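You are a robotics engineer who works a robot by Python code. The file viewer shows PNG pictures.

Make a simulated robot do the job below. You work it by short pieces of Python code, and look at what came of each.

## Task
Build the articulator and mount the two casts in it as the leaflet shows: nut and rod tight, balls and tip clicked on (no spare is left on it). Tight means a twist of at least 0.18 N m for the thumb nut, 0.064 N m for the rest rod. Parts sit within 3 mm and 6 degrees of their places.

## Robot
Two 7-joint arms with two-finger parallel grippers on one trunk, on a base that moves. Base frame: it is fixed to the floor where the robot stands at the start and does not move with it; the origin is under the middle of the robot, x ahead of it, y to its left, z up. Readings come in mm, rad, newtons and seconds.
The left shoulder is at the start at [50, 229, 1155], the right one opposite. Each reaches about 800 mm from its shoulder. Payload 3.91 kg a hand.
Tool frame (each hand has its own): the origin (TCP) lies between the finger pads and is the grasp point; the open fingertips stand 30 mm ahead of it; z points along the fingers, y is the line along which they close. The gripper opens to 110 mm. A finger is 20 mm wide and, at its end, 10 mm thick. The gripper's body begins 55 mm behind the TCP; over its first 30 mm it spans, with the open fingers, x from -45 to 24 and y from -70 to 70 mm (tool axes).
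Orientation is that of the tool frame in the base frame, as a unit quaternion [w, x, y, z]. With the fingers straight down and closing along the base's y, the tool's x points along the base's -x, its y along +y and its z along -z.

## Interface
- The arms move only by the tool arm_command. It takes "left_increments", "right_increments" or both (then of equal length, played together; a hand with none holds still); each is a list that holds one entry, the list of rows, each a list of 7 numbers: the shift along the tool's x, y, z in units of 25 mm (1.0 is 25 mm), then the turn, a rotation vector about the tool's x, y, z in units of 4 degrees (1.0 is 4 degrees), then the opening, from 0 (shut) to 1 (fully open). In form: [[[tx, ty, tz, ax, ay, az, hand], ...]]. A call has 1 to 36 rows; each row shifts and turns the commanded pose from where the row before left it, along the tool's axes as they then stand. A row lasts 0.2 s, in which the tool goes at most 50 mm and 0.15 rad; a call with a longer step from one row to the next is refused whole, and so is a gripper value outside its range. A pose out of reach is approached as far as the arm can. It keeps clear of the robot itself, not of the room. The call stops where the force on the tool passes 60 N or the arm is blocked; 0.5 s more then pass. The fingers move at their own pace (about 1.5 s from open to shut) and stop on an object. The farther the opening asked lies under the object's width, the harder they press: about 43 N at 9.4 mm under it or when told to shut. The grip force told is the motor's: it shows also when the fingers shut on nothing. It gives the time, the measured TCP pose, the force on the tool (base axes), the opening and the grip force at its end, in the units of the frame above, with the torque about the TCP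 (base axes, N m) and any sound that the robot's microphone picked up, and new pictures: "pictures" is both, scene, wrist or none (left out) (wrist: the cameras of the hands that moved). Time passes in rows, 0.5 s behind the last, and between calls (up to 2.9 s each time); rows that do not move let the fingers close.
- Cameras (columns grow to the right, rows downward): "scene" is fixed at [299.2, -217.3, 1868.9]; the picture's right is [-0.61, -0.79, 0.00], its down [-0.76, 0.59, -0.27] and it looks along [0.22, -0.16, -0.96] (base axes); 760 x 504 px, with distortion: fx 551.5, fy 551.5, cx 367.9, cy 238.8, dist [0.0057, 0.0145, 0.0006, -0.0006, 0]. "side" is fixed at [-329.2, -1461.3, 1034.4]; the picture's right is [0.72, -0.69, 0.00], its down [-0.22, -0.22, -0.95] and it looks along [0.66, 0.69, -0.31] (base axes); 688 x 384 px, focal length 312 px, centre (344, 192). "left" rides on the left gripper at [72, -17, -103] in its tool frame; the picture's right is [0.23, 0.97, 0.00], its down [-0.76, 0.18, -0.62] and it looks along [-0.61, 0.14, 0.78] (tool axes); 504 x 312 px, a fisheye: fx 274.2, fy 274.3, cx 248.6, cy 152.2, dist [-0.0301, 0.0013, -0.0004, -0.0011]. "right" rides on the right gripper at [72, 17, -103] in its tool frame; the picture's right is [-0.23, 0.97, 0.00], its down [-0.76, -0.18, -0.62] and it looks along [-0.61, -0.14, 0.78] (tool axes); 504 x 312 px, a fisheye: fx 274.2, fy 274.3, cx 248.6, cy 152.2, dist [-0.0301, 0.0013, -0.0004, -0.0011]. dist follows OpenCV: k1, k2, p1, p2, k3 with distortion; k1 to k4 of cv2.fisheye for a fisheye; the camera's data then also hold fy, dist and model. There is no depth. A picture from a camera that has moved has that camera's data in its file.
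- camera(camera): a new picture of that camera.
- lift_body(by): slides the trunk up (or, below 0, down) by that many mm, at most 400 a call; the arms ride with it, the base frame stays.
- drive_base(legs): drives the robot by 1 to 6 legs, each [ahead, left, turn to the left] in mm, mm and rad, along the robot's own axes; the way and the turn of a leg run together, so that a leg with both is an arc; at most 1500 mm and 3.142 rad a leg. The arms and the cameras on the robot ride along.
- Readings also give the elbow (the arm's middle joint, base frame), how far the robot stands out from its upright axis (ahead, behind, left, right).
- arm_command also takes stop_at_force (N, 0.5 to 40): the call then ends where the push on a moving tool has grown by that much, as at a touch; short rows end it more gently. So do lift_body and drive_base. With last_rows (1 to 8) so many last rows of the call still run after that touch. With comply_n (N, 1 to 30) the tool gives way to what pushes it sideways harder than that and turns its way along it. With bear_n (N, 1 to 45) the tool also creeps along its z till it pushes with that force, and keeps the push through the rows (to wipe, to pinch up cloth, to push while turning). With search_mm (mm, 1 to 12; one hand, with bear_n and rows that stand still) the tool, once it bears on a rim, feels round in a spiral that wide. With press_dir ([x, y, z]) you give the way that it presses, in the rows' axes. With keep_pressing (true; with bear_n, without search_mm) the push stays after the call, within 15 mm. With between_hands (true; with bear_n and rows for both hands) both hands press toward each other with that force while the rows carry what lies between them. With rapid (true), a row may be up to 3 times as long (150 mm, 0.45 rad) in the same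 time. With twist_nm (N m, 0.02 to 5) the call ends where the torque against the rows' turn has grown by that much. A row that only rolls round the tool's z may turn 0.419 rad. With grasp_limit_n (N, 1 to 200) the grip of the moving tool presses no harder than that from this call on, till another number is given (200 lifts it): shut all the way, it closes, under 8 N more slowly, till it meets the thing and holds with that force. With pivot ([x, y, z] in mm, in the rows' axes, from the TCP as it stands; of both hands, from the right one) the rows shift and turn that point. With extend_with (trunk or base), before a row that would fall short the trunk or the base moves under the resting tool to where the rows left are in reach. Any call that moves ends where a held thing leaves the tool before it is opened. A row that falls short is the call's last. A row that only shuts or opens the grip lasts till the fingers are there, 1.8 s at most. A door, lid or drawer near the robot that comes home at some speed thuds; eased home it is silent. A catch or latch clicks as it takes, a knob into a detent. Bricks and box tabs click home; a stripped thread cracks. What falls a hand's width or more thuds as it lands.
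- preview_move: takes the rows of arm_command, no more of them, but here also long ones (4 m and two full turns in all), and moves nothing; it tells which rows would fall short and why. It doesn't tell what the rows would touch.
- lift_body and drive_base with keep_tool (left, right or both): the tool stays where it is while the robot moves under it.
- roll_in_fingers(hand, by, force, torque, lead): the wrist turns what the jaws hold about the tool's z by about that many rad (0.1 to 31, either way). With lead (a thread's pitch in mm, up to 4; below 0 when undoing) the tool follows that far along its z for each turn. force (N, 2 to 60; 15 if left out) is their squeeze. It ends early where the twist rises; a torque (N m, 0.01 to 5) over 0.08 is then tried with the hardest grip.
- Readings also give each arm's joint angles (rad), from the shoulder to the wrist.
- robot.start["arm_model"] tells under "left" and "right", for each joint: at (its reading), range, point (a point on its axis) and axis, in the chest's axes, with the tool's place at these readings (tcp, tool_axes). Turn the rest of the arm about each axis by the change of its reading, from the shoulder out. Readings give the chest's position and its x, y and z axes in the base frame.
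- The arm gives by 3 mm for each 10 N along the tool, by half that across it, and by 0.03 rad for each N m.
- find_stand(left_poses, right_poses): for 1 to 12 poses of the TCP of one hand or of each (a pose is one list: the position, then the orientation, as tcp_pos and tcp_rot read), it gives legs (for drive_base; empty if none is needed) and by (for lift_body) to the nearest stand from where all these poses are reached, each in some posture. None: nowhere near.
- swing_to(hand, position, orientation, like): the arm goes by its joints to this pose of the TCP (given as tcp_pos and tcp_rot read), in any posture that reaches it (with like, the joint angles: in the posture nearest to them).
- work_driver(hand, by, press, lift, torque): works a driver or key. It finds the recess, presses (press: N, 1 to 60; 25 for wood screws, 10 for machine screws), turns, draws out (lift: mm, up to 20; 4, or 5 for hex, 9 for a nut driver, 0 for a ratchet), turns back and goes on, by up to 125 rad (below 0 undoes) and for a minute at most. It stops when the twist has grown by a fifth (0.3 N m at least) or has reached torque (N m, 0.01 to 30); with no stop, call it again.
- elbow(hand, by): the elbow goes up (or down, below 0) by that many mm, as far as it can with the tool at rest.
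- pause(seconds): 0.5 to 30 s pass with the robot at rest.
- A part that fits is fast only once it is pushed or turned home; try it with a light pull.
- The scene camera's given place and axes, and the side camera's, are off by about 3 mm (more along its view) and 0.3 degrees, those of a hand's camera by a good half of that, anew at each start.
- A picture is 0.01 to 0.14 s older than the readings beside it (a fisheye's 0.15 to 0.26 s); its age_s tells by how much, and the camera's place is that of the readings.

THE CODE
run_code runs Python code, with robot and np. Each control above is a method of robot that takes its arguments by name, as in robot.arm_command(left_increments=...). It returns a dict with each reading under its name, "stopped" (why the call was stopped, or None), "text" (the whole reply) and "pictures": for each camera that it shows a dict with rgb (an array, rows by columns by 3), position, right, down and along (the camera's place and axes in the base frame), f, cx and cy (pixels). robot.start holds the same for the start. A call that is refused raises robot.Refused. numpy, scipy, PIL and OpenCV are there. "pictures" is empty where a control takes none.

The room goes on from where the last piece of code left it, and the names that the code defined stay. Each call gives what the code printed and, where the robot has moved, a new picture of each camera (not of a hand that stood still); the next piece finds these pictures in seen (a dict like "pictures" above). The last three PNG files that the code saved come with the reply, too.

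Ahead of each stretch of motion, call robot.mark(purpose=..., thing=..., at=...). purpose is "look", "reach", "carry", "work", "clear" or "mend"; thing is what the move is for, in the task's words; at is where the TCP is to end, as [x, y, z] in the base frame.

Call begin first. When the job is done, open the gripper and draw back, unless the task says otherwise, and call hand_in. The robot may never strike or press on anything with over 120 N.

Request:
begin()

```text
The code runs in /workdir/runs/start0.
time: 0.0
left_tcp_pos: [414.7, -46.1, 1209.2]
left_tcp_rot: [0.0, 0.001, 1.0, 0.0]
left_ft_force: [0.0, 1.0, -0.6]
left_torque: [0.03, -0.02, -0.02]
left_opening: 110.1
left_grasp_force: 0.1
left_joint angles: [2.115, 0.054, -1.503, 1.255, -1.072, 1.815, -1.859]
left_elbow: [315.6, 226.2, 1320.2]
right_tcp_pos: [163.7, -571.0, 1123.7]
right_tcp_rot: [0.0, 0.0, 1.0, 0.0]
right_ft_force: [0.2, 0.0, 0.1]
right_torque: [0.0, -0.03, 0.0]
right_opening: 109.9
right_grasp_force: 0.0
right_joint angles: [1.969, 0.23, 1.236, 1.871, 1.129, 1.669, 0.951]
right_elbow: [323.0, -320.3, 1274.4]
trunk travel left (down, up): [-375.0, 128.0]
robot x, y, heading: [0.7, -2.9, -0.002]
stands out: [459.0, 295.0, 295.0, 641.0]
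chest position: [0.2, -0.5, 1154.4]
chest axes: [[1.0, 0.0, 0.0], [0.0, 1.0, 0.0], [0.0, 0.0, 1.0]]
at 0 s; pictures: scene, right, left, side
```

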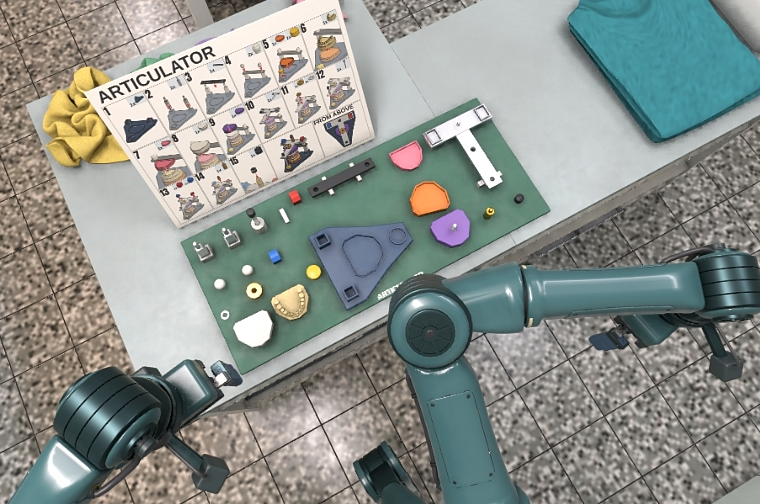

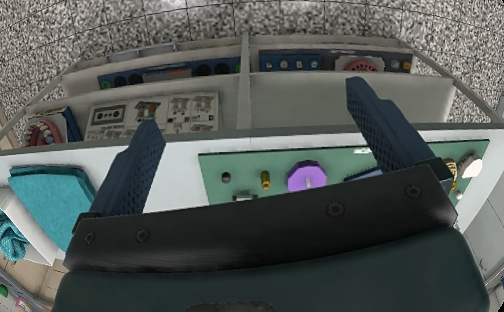

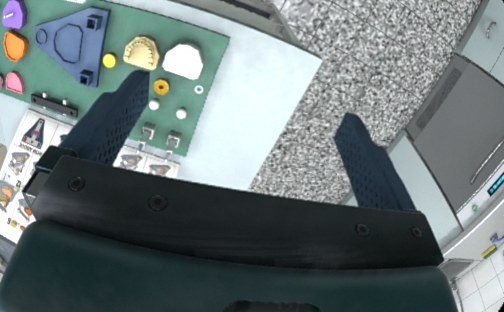

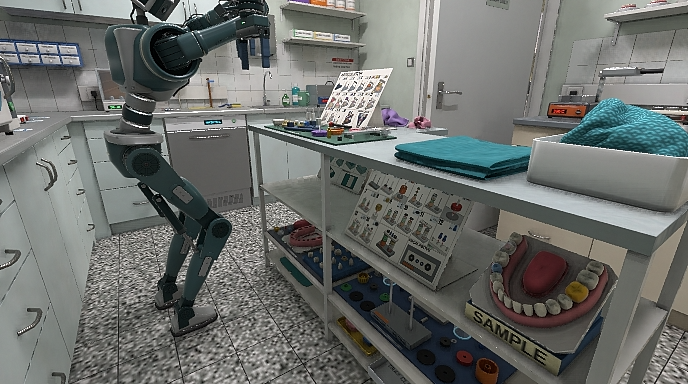

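```python
from PIL import Image
import cv2
print(robot.start.keys())
P=robot.start['pictures']
for k,v in P.items():
    print(k,{a:(b if a!='rgb' else b.shape) for a,b in v.items()})
im=Image.fromarray(P['scene']['rgb'])
im.crop((80,0,390,235)).resize((1550,1175),Image.LANCZOS).save('a.png')
im.crop((170,90,560,380)).resize((1560,1160),Image.LANCZOS).save('b.png')
print(robot.start['arm_model'])
```

```text
dict_keys(['stopped', 'text', 'time', 'left_tcp_pos', 'left_tcp_rot', 'left_ft_force', 'left_torque', 'left_opening', 'left_grasp_force', 'left_joint angles', 'left_elbow', 'right_tcp_pos', 'right_tcp_rot', 'right_ft_force', 'right_torque', 'right_opening', 'right_grasp_force', 'right_joint angles', 'right_elbow', 'trunk travel left (down, up)', 'robot x, y, heading', 'stands out', 'chest position', 'chest axes', 'pictures', 'arm_model'])
scene {'position': array([ 299.2, -217.3, 1868.9]), 'right': array([-0.6082, -0.7938,  0.    ]), 'down': array([-0.764 ,  0.5855, -0.2711]), 'along': array([ 0.2152, -0.1649, -0.9625]), 'f': 551.5, 'cx': 367.9, 'cy': 238.8, 'fy': 551.5, 'dist': array([ 0.0057,  0.0145,  0.0006, -0.0006,  0.    ]), 'model': 'radial', 'age_s': 0.108, 'rgb': (504, 760, 3)}
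right {'position': array([  91.4, -553.5, 1227.9]), 'right': array([ 2.280e-01,  9.736e-01, -4.000e-04]), 'down': array([ 0.7616, -0.1781,  0.6231]), 'along': array([ 0.6066, -0.1424, -0.7821]), 'f': 274.2, 'cx': 248.6, 'cy': 152.2, 'fy': 274.3, 'dist': array([-0.0301,  0.0013, -0.0004, -0.0011]), 'model': 'fisheye', 'age_s': 0.207, 'rgb': (312, 504, 3)}
left {'position': array([ 340.5,  -63.3, 1312.8]), 'right': array([-0.2277,  0.9738, -0.002 ]), 'down': array([0.7606, 0.1792, 0.624 ]), 'along': array([ 0.608 ,  0.1405, -0.7815]), 'f': 274.2, 'cx': 248.6, 'cy': 152.2, 'fy': 274.3, 'dist': array([-0.0301,  0.0013, -0.0004, -0.0011]), 'model': 'fisheye', 'age_s': 0.168, 'rgb': (312, 504, 3)}
side {'position': array([ -329.2, -1461.3,  1034.4]), 'right': array([ 0.7214, -0.6925,  0.    ]), 'down': array([-0.2152, -0.2242, -0.9505]), 'along': array([ 0.6582,  0.6857, -0.3108]), 'f': 311.5, 'cx': 344.0, 'cy': 192.0, 'age_s': 0.059, 'rgb': (384, 688, 3)}
{'left': {'at': [2.11499, 0.0548, -1.50255, 1.25507, -1.07146, 1.81602, -1.85912], 'range': [[-1.15192, 2.96706], [-0.40143, 2.56563], [-2.56563, 2.56563], [0.03491, 2.51327], [-2.86234, 2.86234], [-2.00713, 2.00713], [-3.00197, 3.00197]], 'point': [[50.0, 164.6, 0.0], [50.0, 229.0, 0.0], [129.4, 234.1, 48.1], [315.0, 226.1, 162.0], [357.7, 144.0, 194.6], [414.0, -45.7, 244.2], [414.0, -45.7, 189.2]], 'axis': [[0.0, -1.0, 0.0], [-0.5177, 0.0, 0.8555], [-0.8543, -0.0548, -0.517], [0.5197, -0.0682, -0.8516], [-0.2761, 0.9299, -0.2429], [0.9586, 0.2846, -0.0001], [0.0, 0.0002, 1.0]], 'slides': [False, False, False, False, False, False, False], 'tcp': [414.0, -45.7, 54.2], 'tool_axes': [[-1.0, -0.0003, 0.0], [-0.0003, 1.0, -0.0002], [0.0, -0.0002, -1.0]]}, 'right': {'at': [1.96908, 0.23003, 1.23587, 1.87187, 1.1287, 1.66853, 0.9519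], 'range': [[-1.15192, 2.96706], [-0.40143, 2.56563], [-2.56563, 2.56563], [0.03491, 2.51327], [-2.86234, 2.86234], [-2.00713, 2.00713], [-3.00197, 3.00197]], 'point': [[50.0, -164.6, 0.0], [50.0, -229.0, 0.0], [133.5, -250.2, 35.1], [321.7, -318.1, 121.5], [281.5, -405.7, 139.4], [163.7, -571.1, 159.3], [163.7, -571.1, 104.3]], 'axis': [[0.0, -1.0, 0.0], [0.3879, 0.0, -0.9217], [0.8974, -0.228, 0.3777], [0.2973, -0.3201, -0.8995], [-0.5774, -0.8106, 0.0976], [0.8145, -0.5802, -0.0001], [-0.0001, 0.0, -1.0]], 'slides': [False, False, False, False, False, False, False], 'tcp': [163.6, -571.1, -30.7], 'tool_axes': [[-1.0, 0.0001, 0.0001], [0.0001, 1.0, 0.0], [-0.0001, 0.0, -1.0]]}}
at 0 s; pictures: a.png, b.png
```

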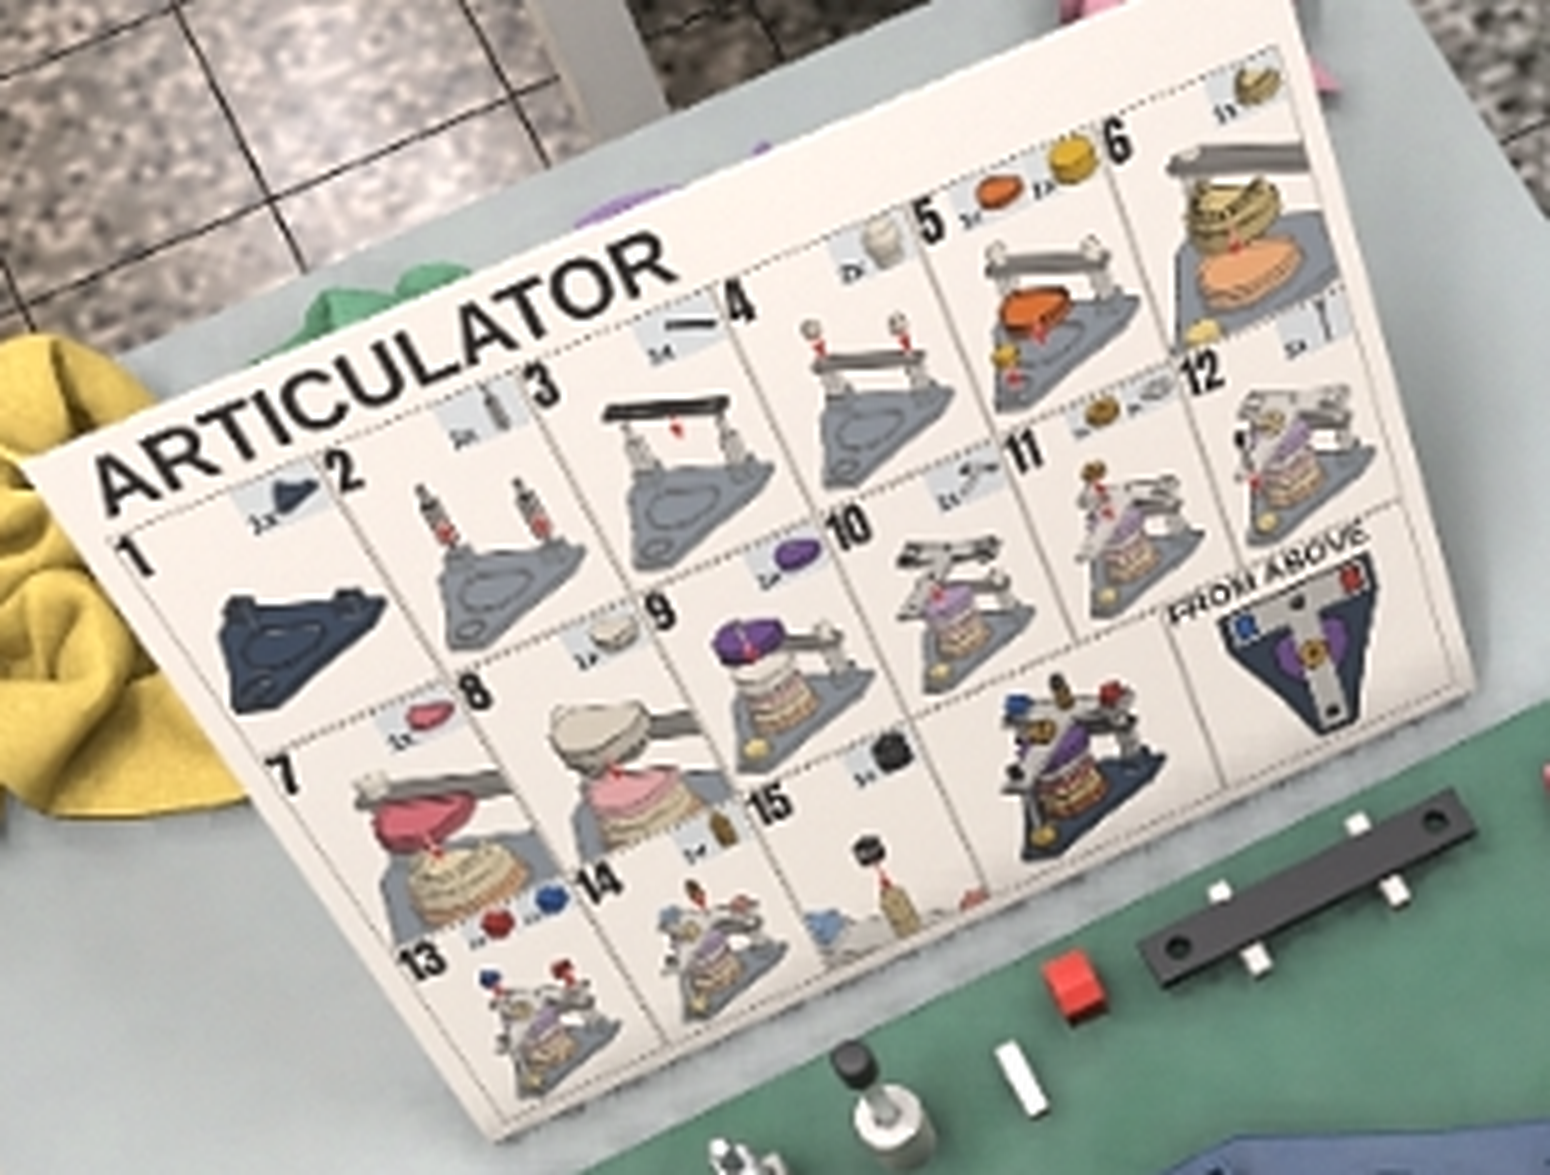

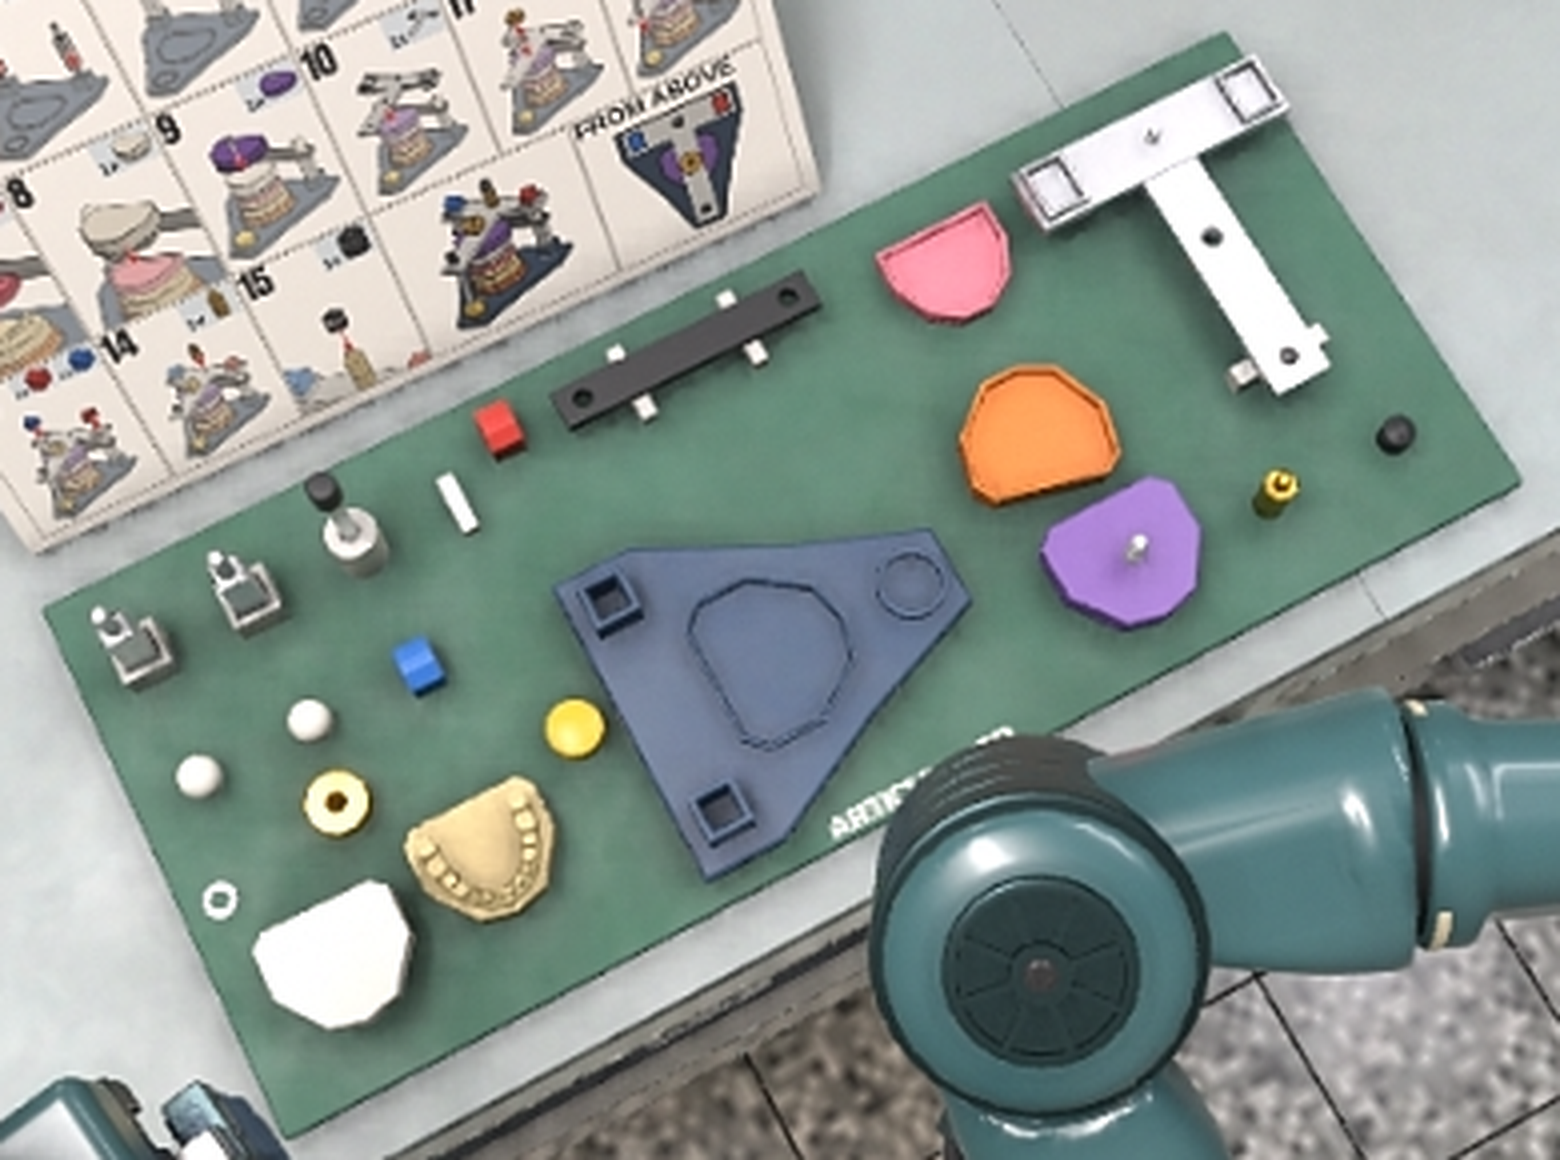

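```python
import time
from scipy.spatial.transform import Rotation as Rot
def camR(c): 
    R=np.array([c['right'],c['down'],c['along']],float)
    u,s,vt=np.linalg.svd(R); return u@vt
def Kmat(c): return np.array([[c['f'],0,c['cx']],[0,c.get('fy',c['f']),c['cy']],[0,0,1.]])
def proj(c,X):
    X=np.atleast_2d(np.array(X,float)); Y=(X-c['position'])@camR(c).T
    m=c.get('model')
    if m=='fisheye':
        r=np.hypot(Y[:,0],Y[:,1]); th=np.arctan2(r,Y[:,2]); k=c['dist']
        td=th*(1+k[0]*th**2+k[1]*th**4+k[2]*th**6+k[3]*th**8)
        s=td/np.maximum(r,1e-9)
        return np.c_[c['f']*Y[:,0]*s+c['cx'],c['fy']*Y[:,1]*s+c['cy']]
    x=Y[:,0]/Y[:,2];y=Y[:,1]/Y[:,2]
    if m=='radial':
        k1,k2,p1,p2,k3=c['dist'];r2=x*x+y*y;g=1+k1*r2+k2*r2**2+k3*r2**3
        x,y=x*g+2*p1*x*y+p2*(r2+2*x*x),y*g+p1*(r2+2*y*y)+2*p2*x*y
    return np.c_[c['f']*x+c['cx'],c.get('fy',c['f'])*y+c['cy']]
def ray(c,uv):
    uv=np.atleast_2d(np.array(uv,float)); m=c.get('model')
    if m=='fisheye':
        x=(uv[:,0]-c['cx'])/c['f'];y=(uv[:,1]-c['cy'])/c['fy'];td=np.hypot(x,y);th=td.copy();k=c['dist']
        for i in range(20): th=td/(1+k[0]*th**2+k[1]*th**4+k[2]*th**6+k[3]*th**8)
        s=np.sin(th)/np.maximum(td,1e-9); d=np.c_[x*s,y*s,np.cos(th)]
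    elif m=='radial':
        p=cv2.undistortPoints(uv[:,None,:],Kmat(c),np.array(c['dist'],float))[:,0]; d=np.c_[p,np.ones(len(p))]
    else:
        d=np.c_[(uv[:,0]-c['cx'])/c['f'],(uv[:,1]-c['cy'])/c['f'],np.ones(len(uv))]
    d=d@camR(c); return d/np.linalg.norm(d,axis=1)[:,None]
def atz(c,uv,z):
    d=ray(c,uv); return c['position']+d*((z-c['position'][2])/d[:,2])[:,None]
def tri(obs):
    A=np.zeros((3,3));b=np.zeros(3)
    for c,uv in obs:
        d=ray(c,uv)[0];M=np.eye(3)-np.outer(d,d);A+=M;b+=M@c['position']
    X=np.linalg.solve(A,b)
    return X,[np.round(proj(c,X)[0]-uv,1) for c,uv in obs]
def avg(cam,n=6):
    L=[robot.camera(camera=cam)['pictures'][cam] for i in range(n)]
    c=dict(L[-1]); c['rgb']=np.mean([l['rgb'].astype(float) for l in L],0).round().astype(np.uint8); return c
t=time.time()
S0=avg('scene',10); print(time.time()-t)
L0=avg('left',6);R0=avg('right',6);D0=avg('side',6)
def crop(c,box,s,name):
    im=Image.fromarray(c['rgb']).crop(box); im=im.resize((int(im.width*s),int(im.height*s)),Image.BICUBIC); im.save(name); return im
crop(L0,(0,0,240,200),6,'a.png');crop(R0,(180,120,504,220),5,'b.png');crop(D0,(240,50,440,160),8,'c.png')
```

```text
6.478903770446777
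at 0 s; pictures: a.png, b.png, c.png
```

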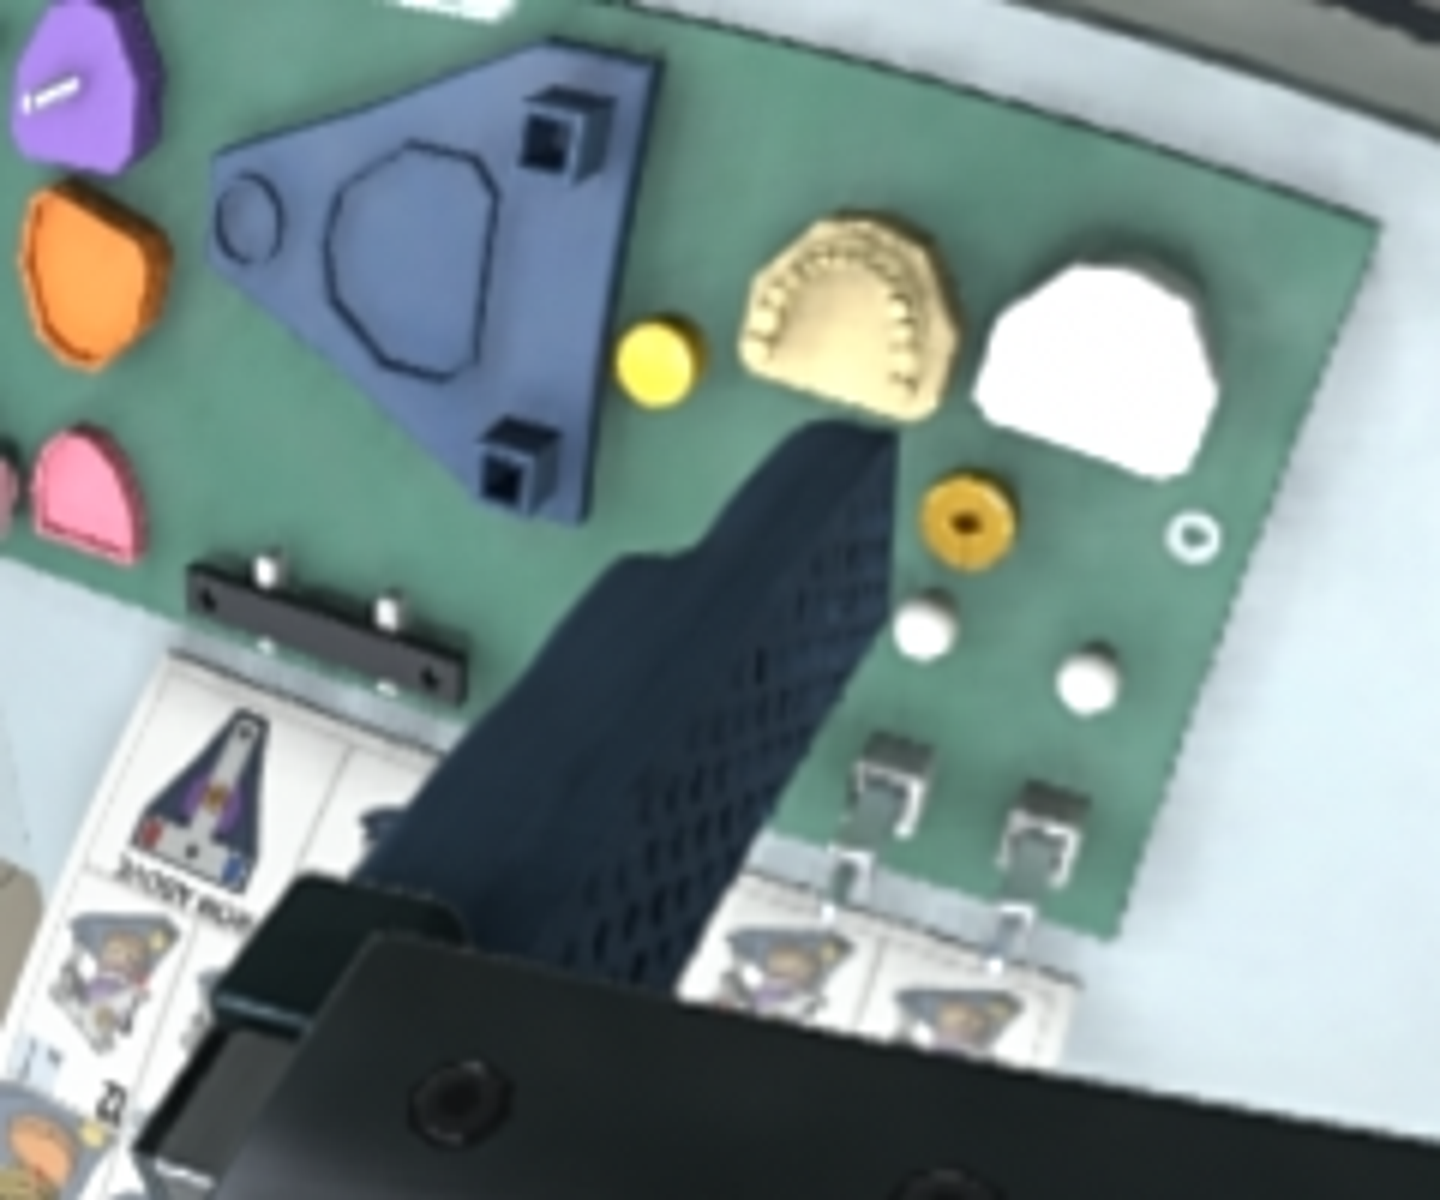

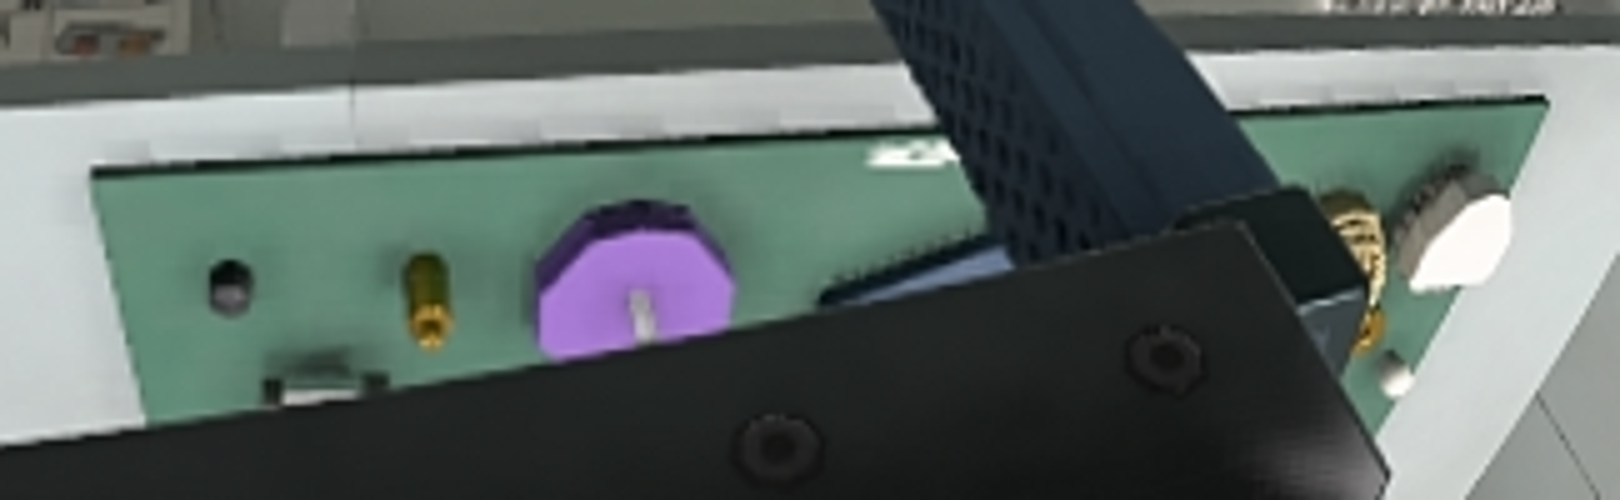

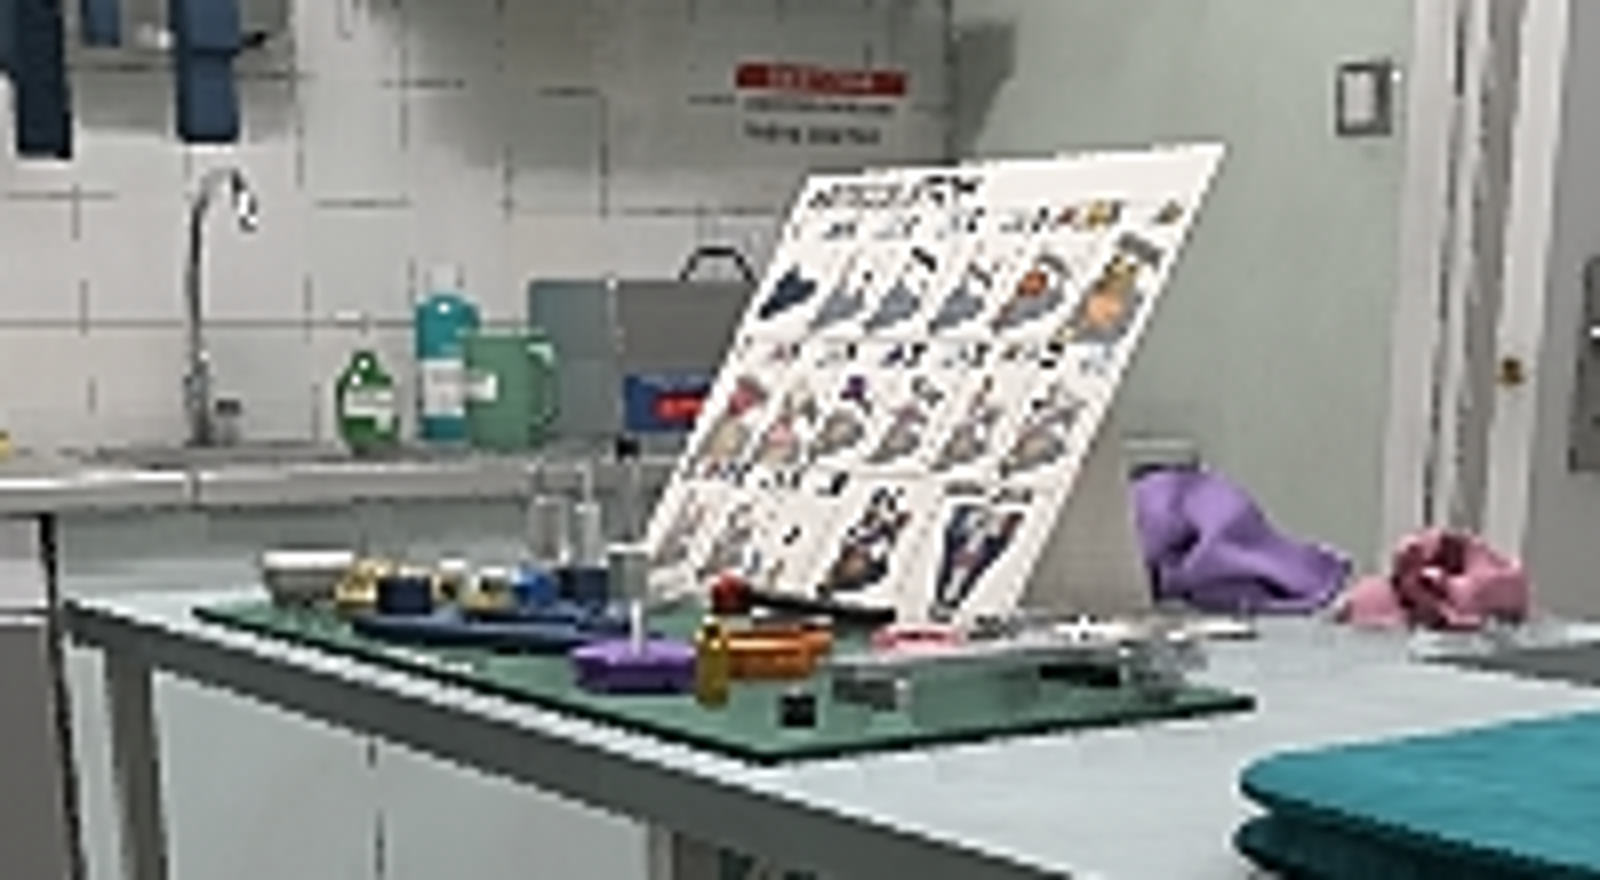

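```python
def sc(x,y): return np.array([170+(x+.5)/4-.5,90+(y+.5)/4-.5])
def lc(x,y): return np.array([(x+.5)/6-.5,(y+.5)/6-.5])
def rc(x,y): return np.array([180+(x+.5)/5-.5,120+(y+.5)/5-.5])
def dc(x,y): return np.array([240+(x+.5)/8-.5,50+(y+.5)/8-.5])
print('near-left',tri([(S0,sc(293,1138)),(L0,lc(1381,226)),(R0,rc(1549,103)),(D0,dc(192,606))]))
print('far-left',tri([(S0,sc(44,608)),(L0,lc(1117,940))]))
print('near-right',tri([(S0,sc(1521,483)),(R0,rc(91,181)),(D0,dc(768,750))]))
print('far-right',tri([(S0,sc(1226,31)),(D0,dc(1255,698))]))
print('washer',tri([(S0,sc(220,900)),(L0,lc(1193,537))]))
print('nut',tri([(S0,sc(337,802)),(L0,lc(967,522))]))
print('yellow',tri([(S0,sc(575,728)),(L0,lc(657,363))]))
print('ball',tri([(S0,sc(199,776)),(L0,lc(1087,684))]))
print('ball',tri([(S0,sc(310,720)),(L0,lc(924,629))]))
print('sock',tri([(S0,sc(721,811)),(L0,lc(549,143))]))
print('sock',tri([(S0,sc(607,598)),(L0,lc(508,481))]))
print('post',tri([(S0,sc(98,610)),(L0,lc(996,965))]))
print('post',tri([(S0,sc(215,556)),(L0,lc(829,910))]))
# leaflet
print(tri([(S0,(82,91)),(D0,dc(808,178))]),tri([(S0,sc(35,552)),(L0,lc(1080,987))]),tri([(S0,sc(820,190)),(L0,lc(170,655))]))
```

```text
near-left (array([461.23821342, -67.61706998, 868.46440174]), [array([ 1.6, -1.9]), array([0.1, 1.3]), array([ 1.6, -0.5]), array([-0.1,  0.4])])
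far-left (array([ 731.05505972, -109.06483347,  867.54100564]), [array([ 2. , -0.2]), array([1.2, 1.1])])
near-right (array([ 357.6409959 , -703.41473826,  867.7869582 ]), [array([ 0.9, -1.7]), array([ 1.2, -0.6]), array([-0.5,  0.2])])
far-right (array([ 627.79529772, -747.10557601,  866.77497135]), [array([ 0.2, -0.8]), array([-0.4,  0.2])])
washer (array([ 560.793619  , -100.44471077,  883.30974296]), [array([2.2, 0.2]), array([1.2, 1.7])])
nut (array([ 562.51845352, -166.67397138,  894.7382376 ]), [array([1.9, 0.5]), array([0.9, 1.7])])
yellow (array([ 525.95776781, -269.8407933 ,  892.74374107]), [array([1.3, 0.7]), array([0.4, 1.4])])
ball (array([ 610.39481773, -124.9720922 ,  893.97804195]), [array([2.1, 0.1]), array([1.3, 1.6])])
ball (array([ 601.50216463, -178.20840679,  893.39593997]), [array([1.9, 0.4]), array([1. , 1.6])])
sock (array([ 453.12274904, -296.87220376,  914.13472279]), [array([0.6, 0.5]), array([0.1, 0.8])])
sock (array([ 562.1376359 , -315.58589819,  909.45524133]), [array([1.2, 0.6]), array([0.4, 1.2])])
post (array([ 680.88487706, -136.40459167,  947.47203396]), [array([ 2.5, -0.1]), array([1.6, 1.6])])
post (array([ 668.83151878, -189.60186828,  951.00034994]), [array([2.4, 0.2]), array([1.4, 1.7])])
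(array([ 909.19947809, -143.92572378, 1128.77636265]), [array([ 0. , -0.2]), array([-0.,  0.])]) (array([ 756.50663997, -120.7306032 ,  868.28623461]), [array([ 2.1, -0.2]), array([1.3, 1.1])]) (array([ 678.46935591, -527.27353549,  870.55233807]), [array([1. , 0.5]), array([0.3, 0.8])])
at 0 s; pictures: none, as the robot has not moved
```

```python
def rectify(c,O,ex,ey,w,h,s,interp=cv2.INTER_CUBIC):
    xs,ys=np.meshgrid(np.arange(int(w*s))/s,np.arange(int(h*s))/s)
    X=O+xs[...,None]*ex+ys[...,None]*ey
    uv=proj(c,X.reshape(-1,3)).reshape(xs.shape+(2,)).astype(np.float32)
    return cv2.remap(c['rgb'],uv[...,0],uv[...,1],interp)
TL=np.array([909.2,-143.9,1128.8]);BL=np.array([756.5,-120.7,868.3]);BR=np.array([678.5,-527.3,870.5])
lex=(BR-BL);W=np.linalg.norm(lex);lex/=W;ley=BL-TL;H=np.linalg.norm(ley);ley/=H;print(W,H,lex@ley)
im=rectify(S0,TL,lex,ley,W,H,7)
print(im.shape)
def sharp(im,sig,a): 
    f=im.astype(np.float32); return np.clip(f+a*(f-cv2.GaussianBlur(f,(0,0),sig)),0,255).astype(np.uint8)
im=sharp(im,7,.7)
Image.fromarray(im[200:1500,:1480]).save('a.png');Image.fromarray(im[200:1500,1420:]).save('b.png');Image.fromarray(im[1450:,:]).resize((2000,int(2000*(im.shape[0]-1450)/im.shape[1]))).save('c.png')
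```

```text
414.0198062895059 302.8461325491875 0.015188345299505336
(2119, 2898, 3)
at 0 s; pictures: a.png, b.png, c.png
```

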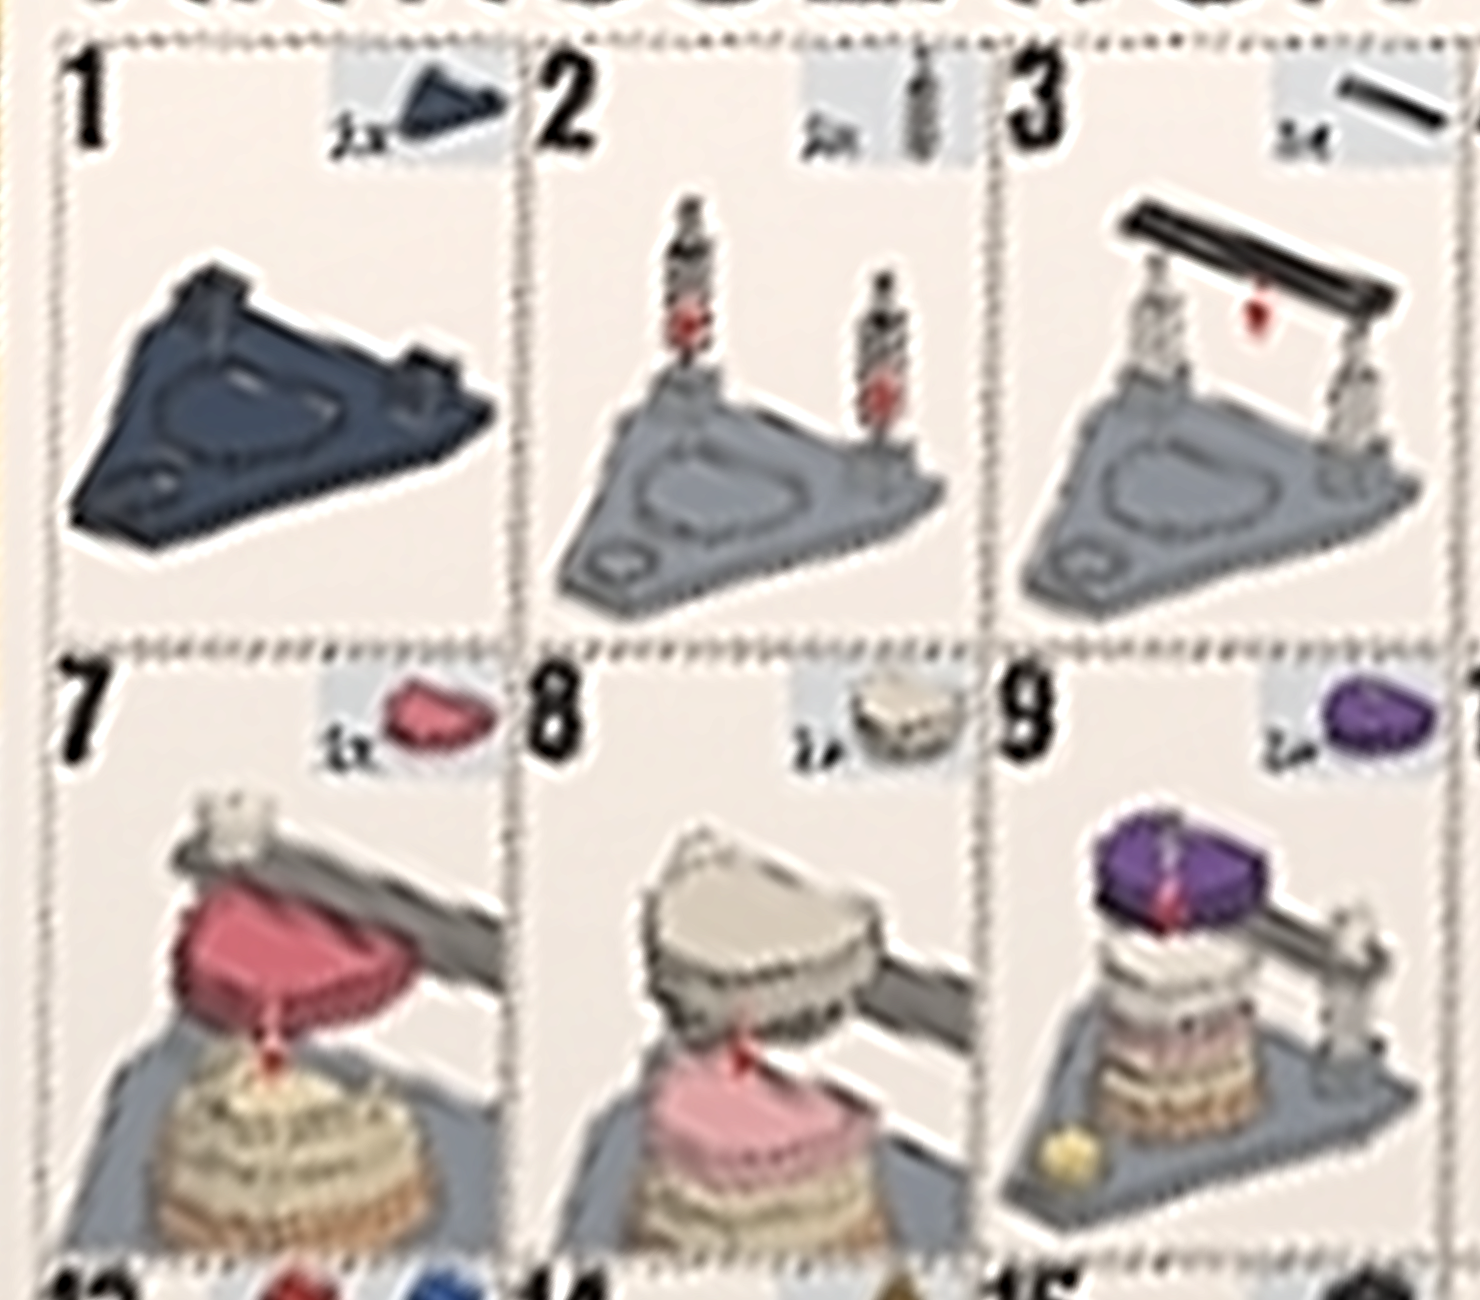

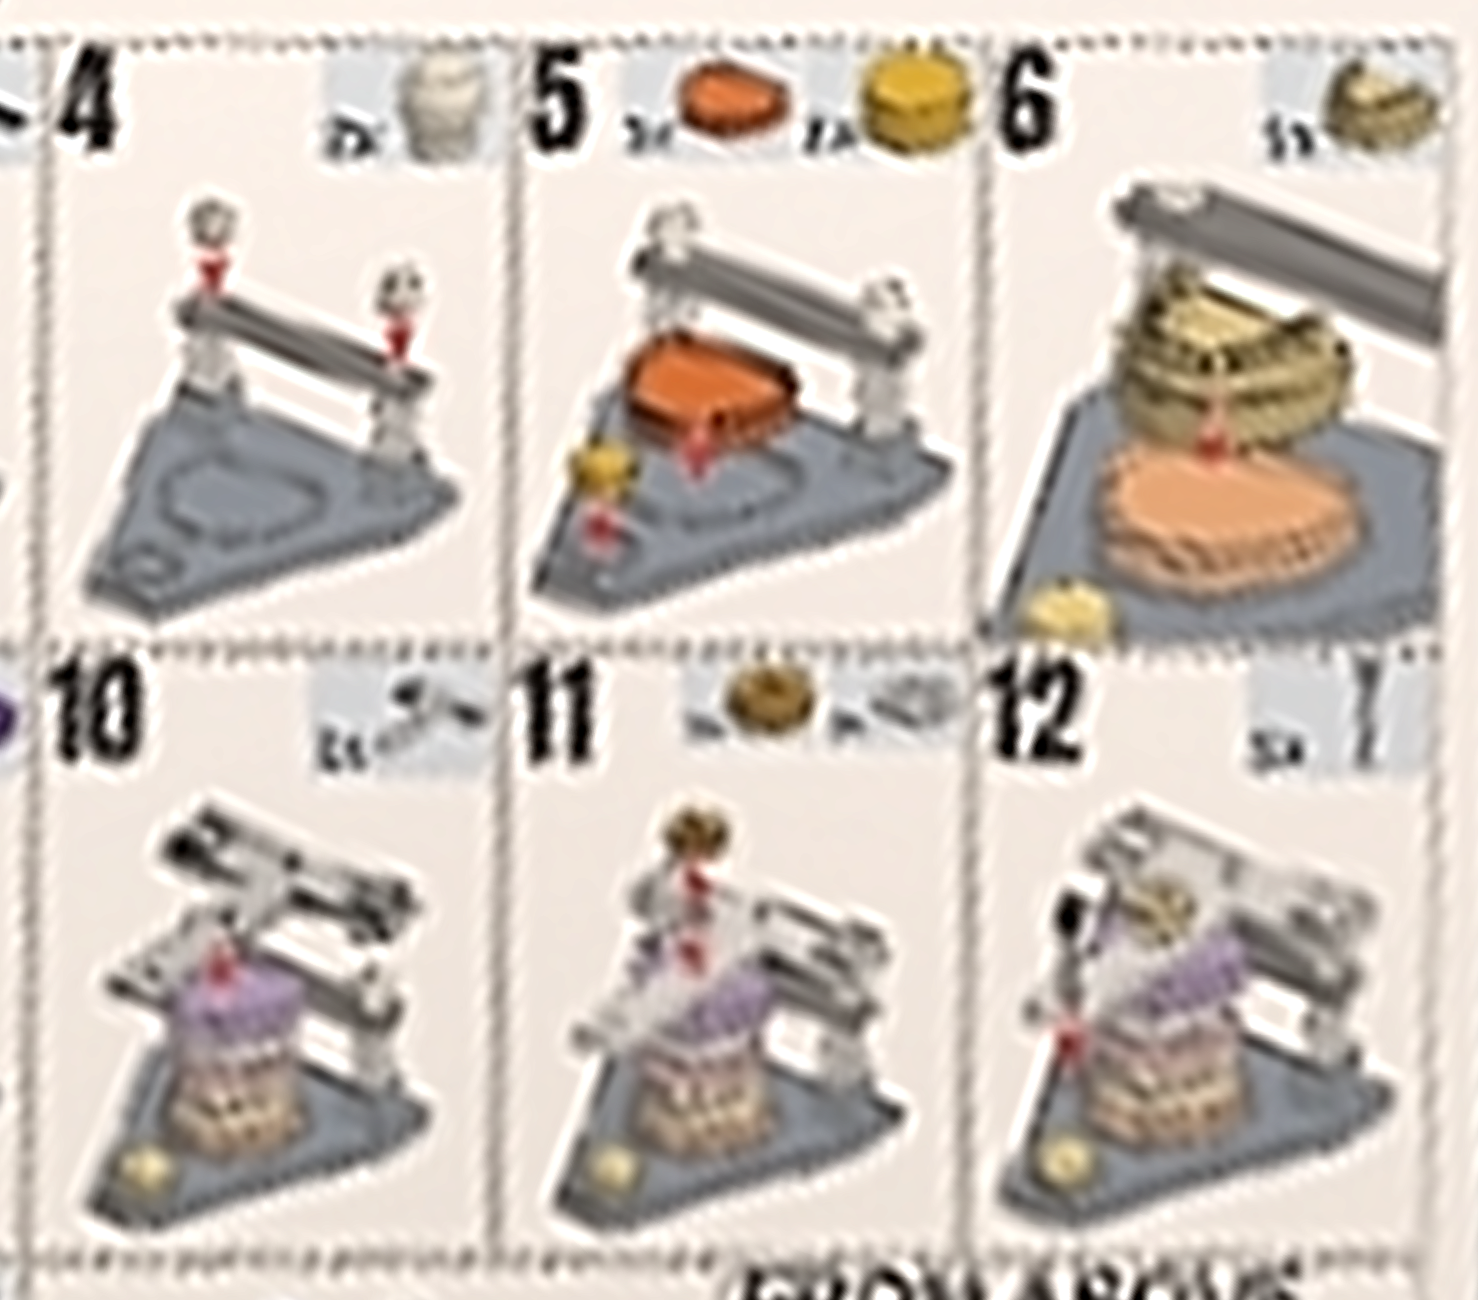

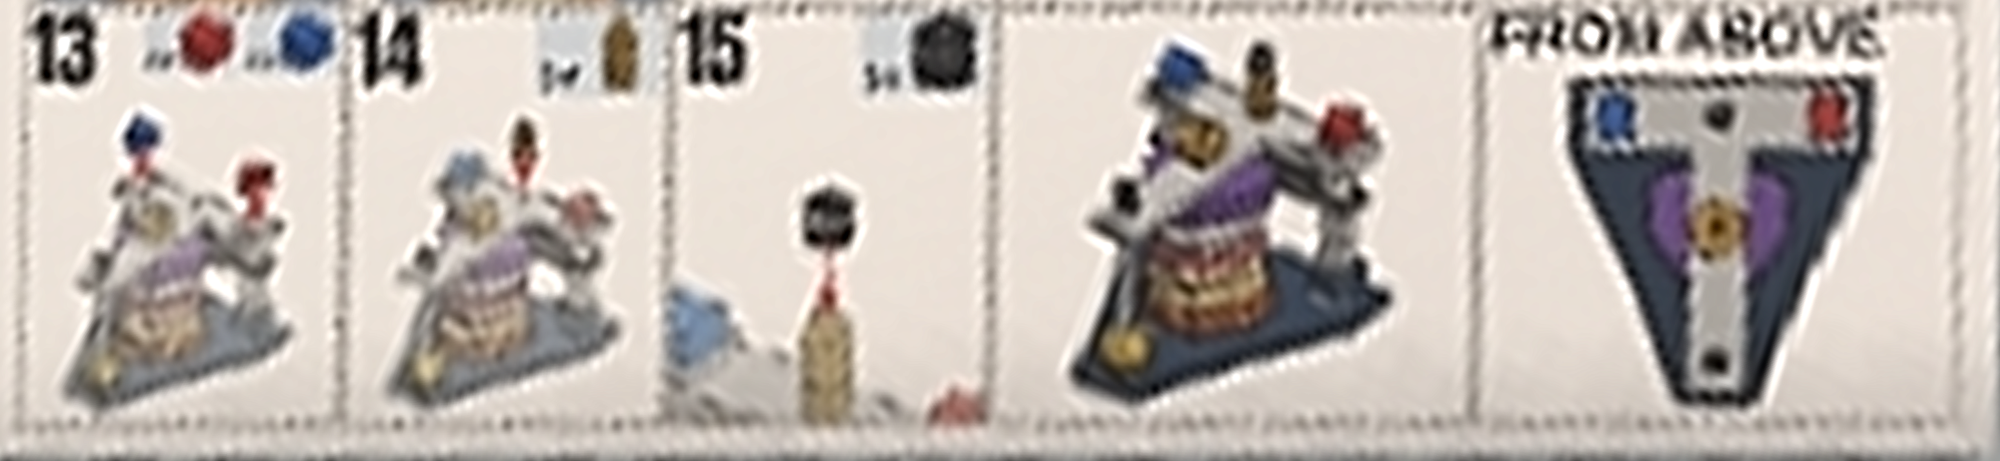

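```python
from PIL import ImageDraw
def topview(c,x0,x1,y0,y1,z,s,name=None,grid=50,pts=None):
    # picture: up = +x, left = +y
    im=rectify(c,np.array([x1,y1,z],float),np.array([0,-1.,0]),np.array([-1.,0,0]),y1-y0,x1-x0,s)
    im=Image.fromarray(im);d=ImageDraw.Draw(im)
    if grid:
        for x in np.arange(np.ceil(x0/grid)*grid,x1,grid):
            d.text((2,(x1-x)*s-5),str(int(x)),fill=(255,0,0))
            for y in np.arange(np.ceil(y0/grid)*grid,y1,grid):
                u,v=(y1-y)*s,(x1-x)*s; d.line([(u-4,v),(u+4,v)],fill=(255,0,0));d.line([(u,v-4),(u,v+4)],fill=(255,0,0))
        for y in np.arange(np.ceil(y0/grid)*grid,y1,grid): d.text(((y1-y)*s-8,2),str(int(y)),fill=(255,0,0))
    if pts is not None:
        for L in pts:
            d.line([((y1-p[1])*s,(x1-p[0])*s) for p in L],fill=(255,0,255))
    if name: im.save(name)
    return im
topview(S0,420,760,-420,-50,880,4,'a.png');topview(S0,340,700,-760,-370,880,4,'b.png')
topview(L0,420,760,-420,-50,880,4,'c.png')
```

```text
at 0 s; pictures: a.png, b.png, c.png
```

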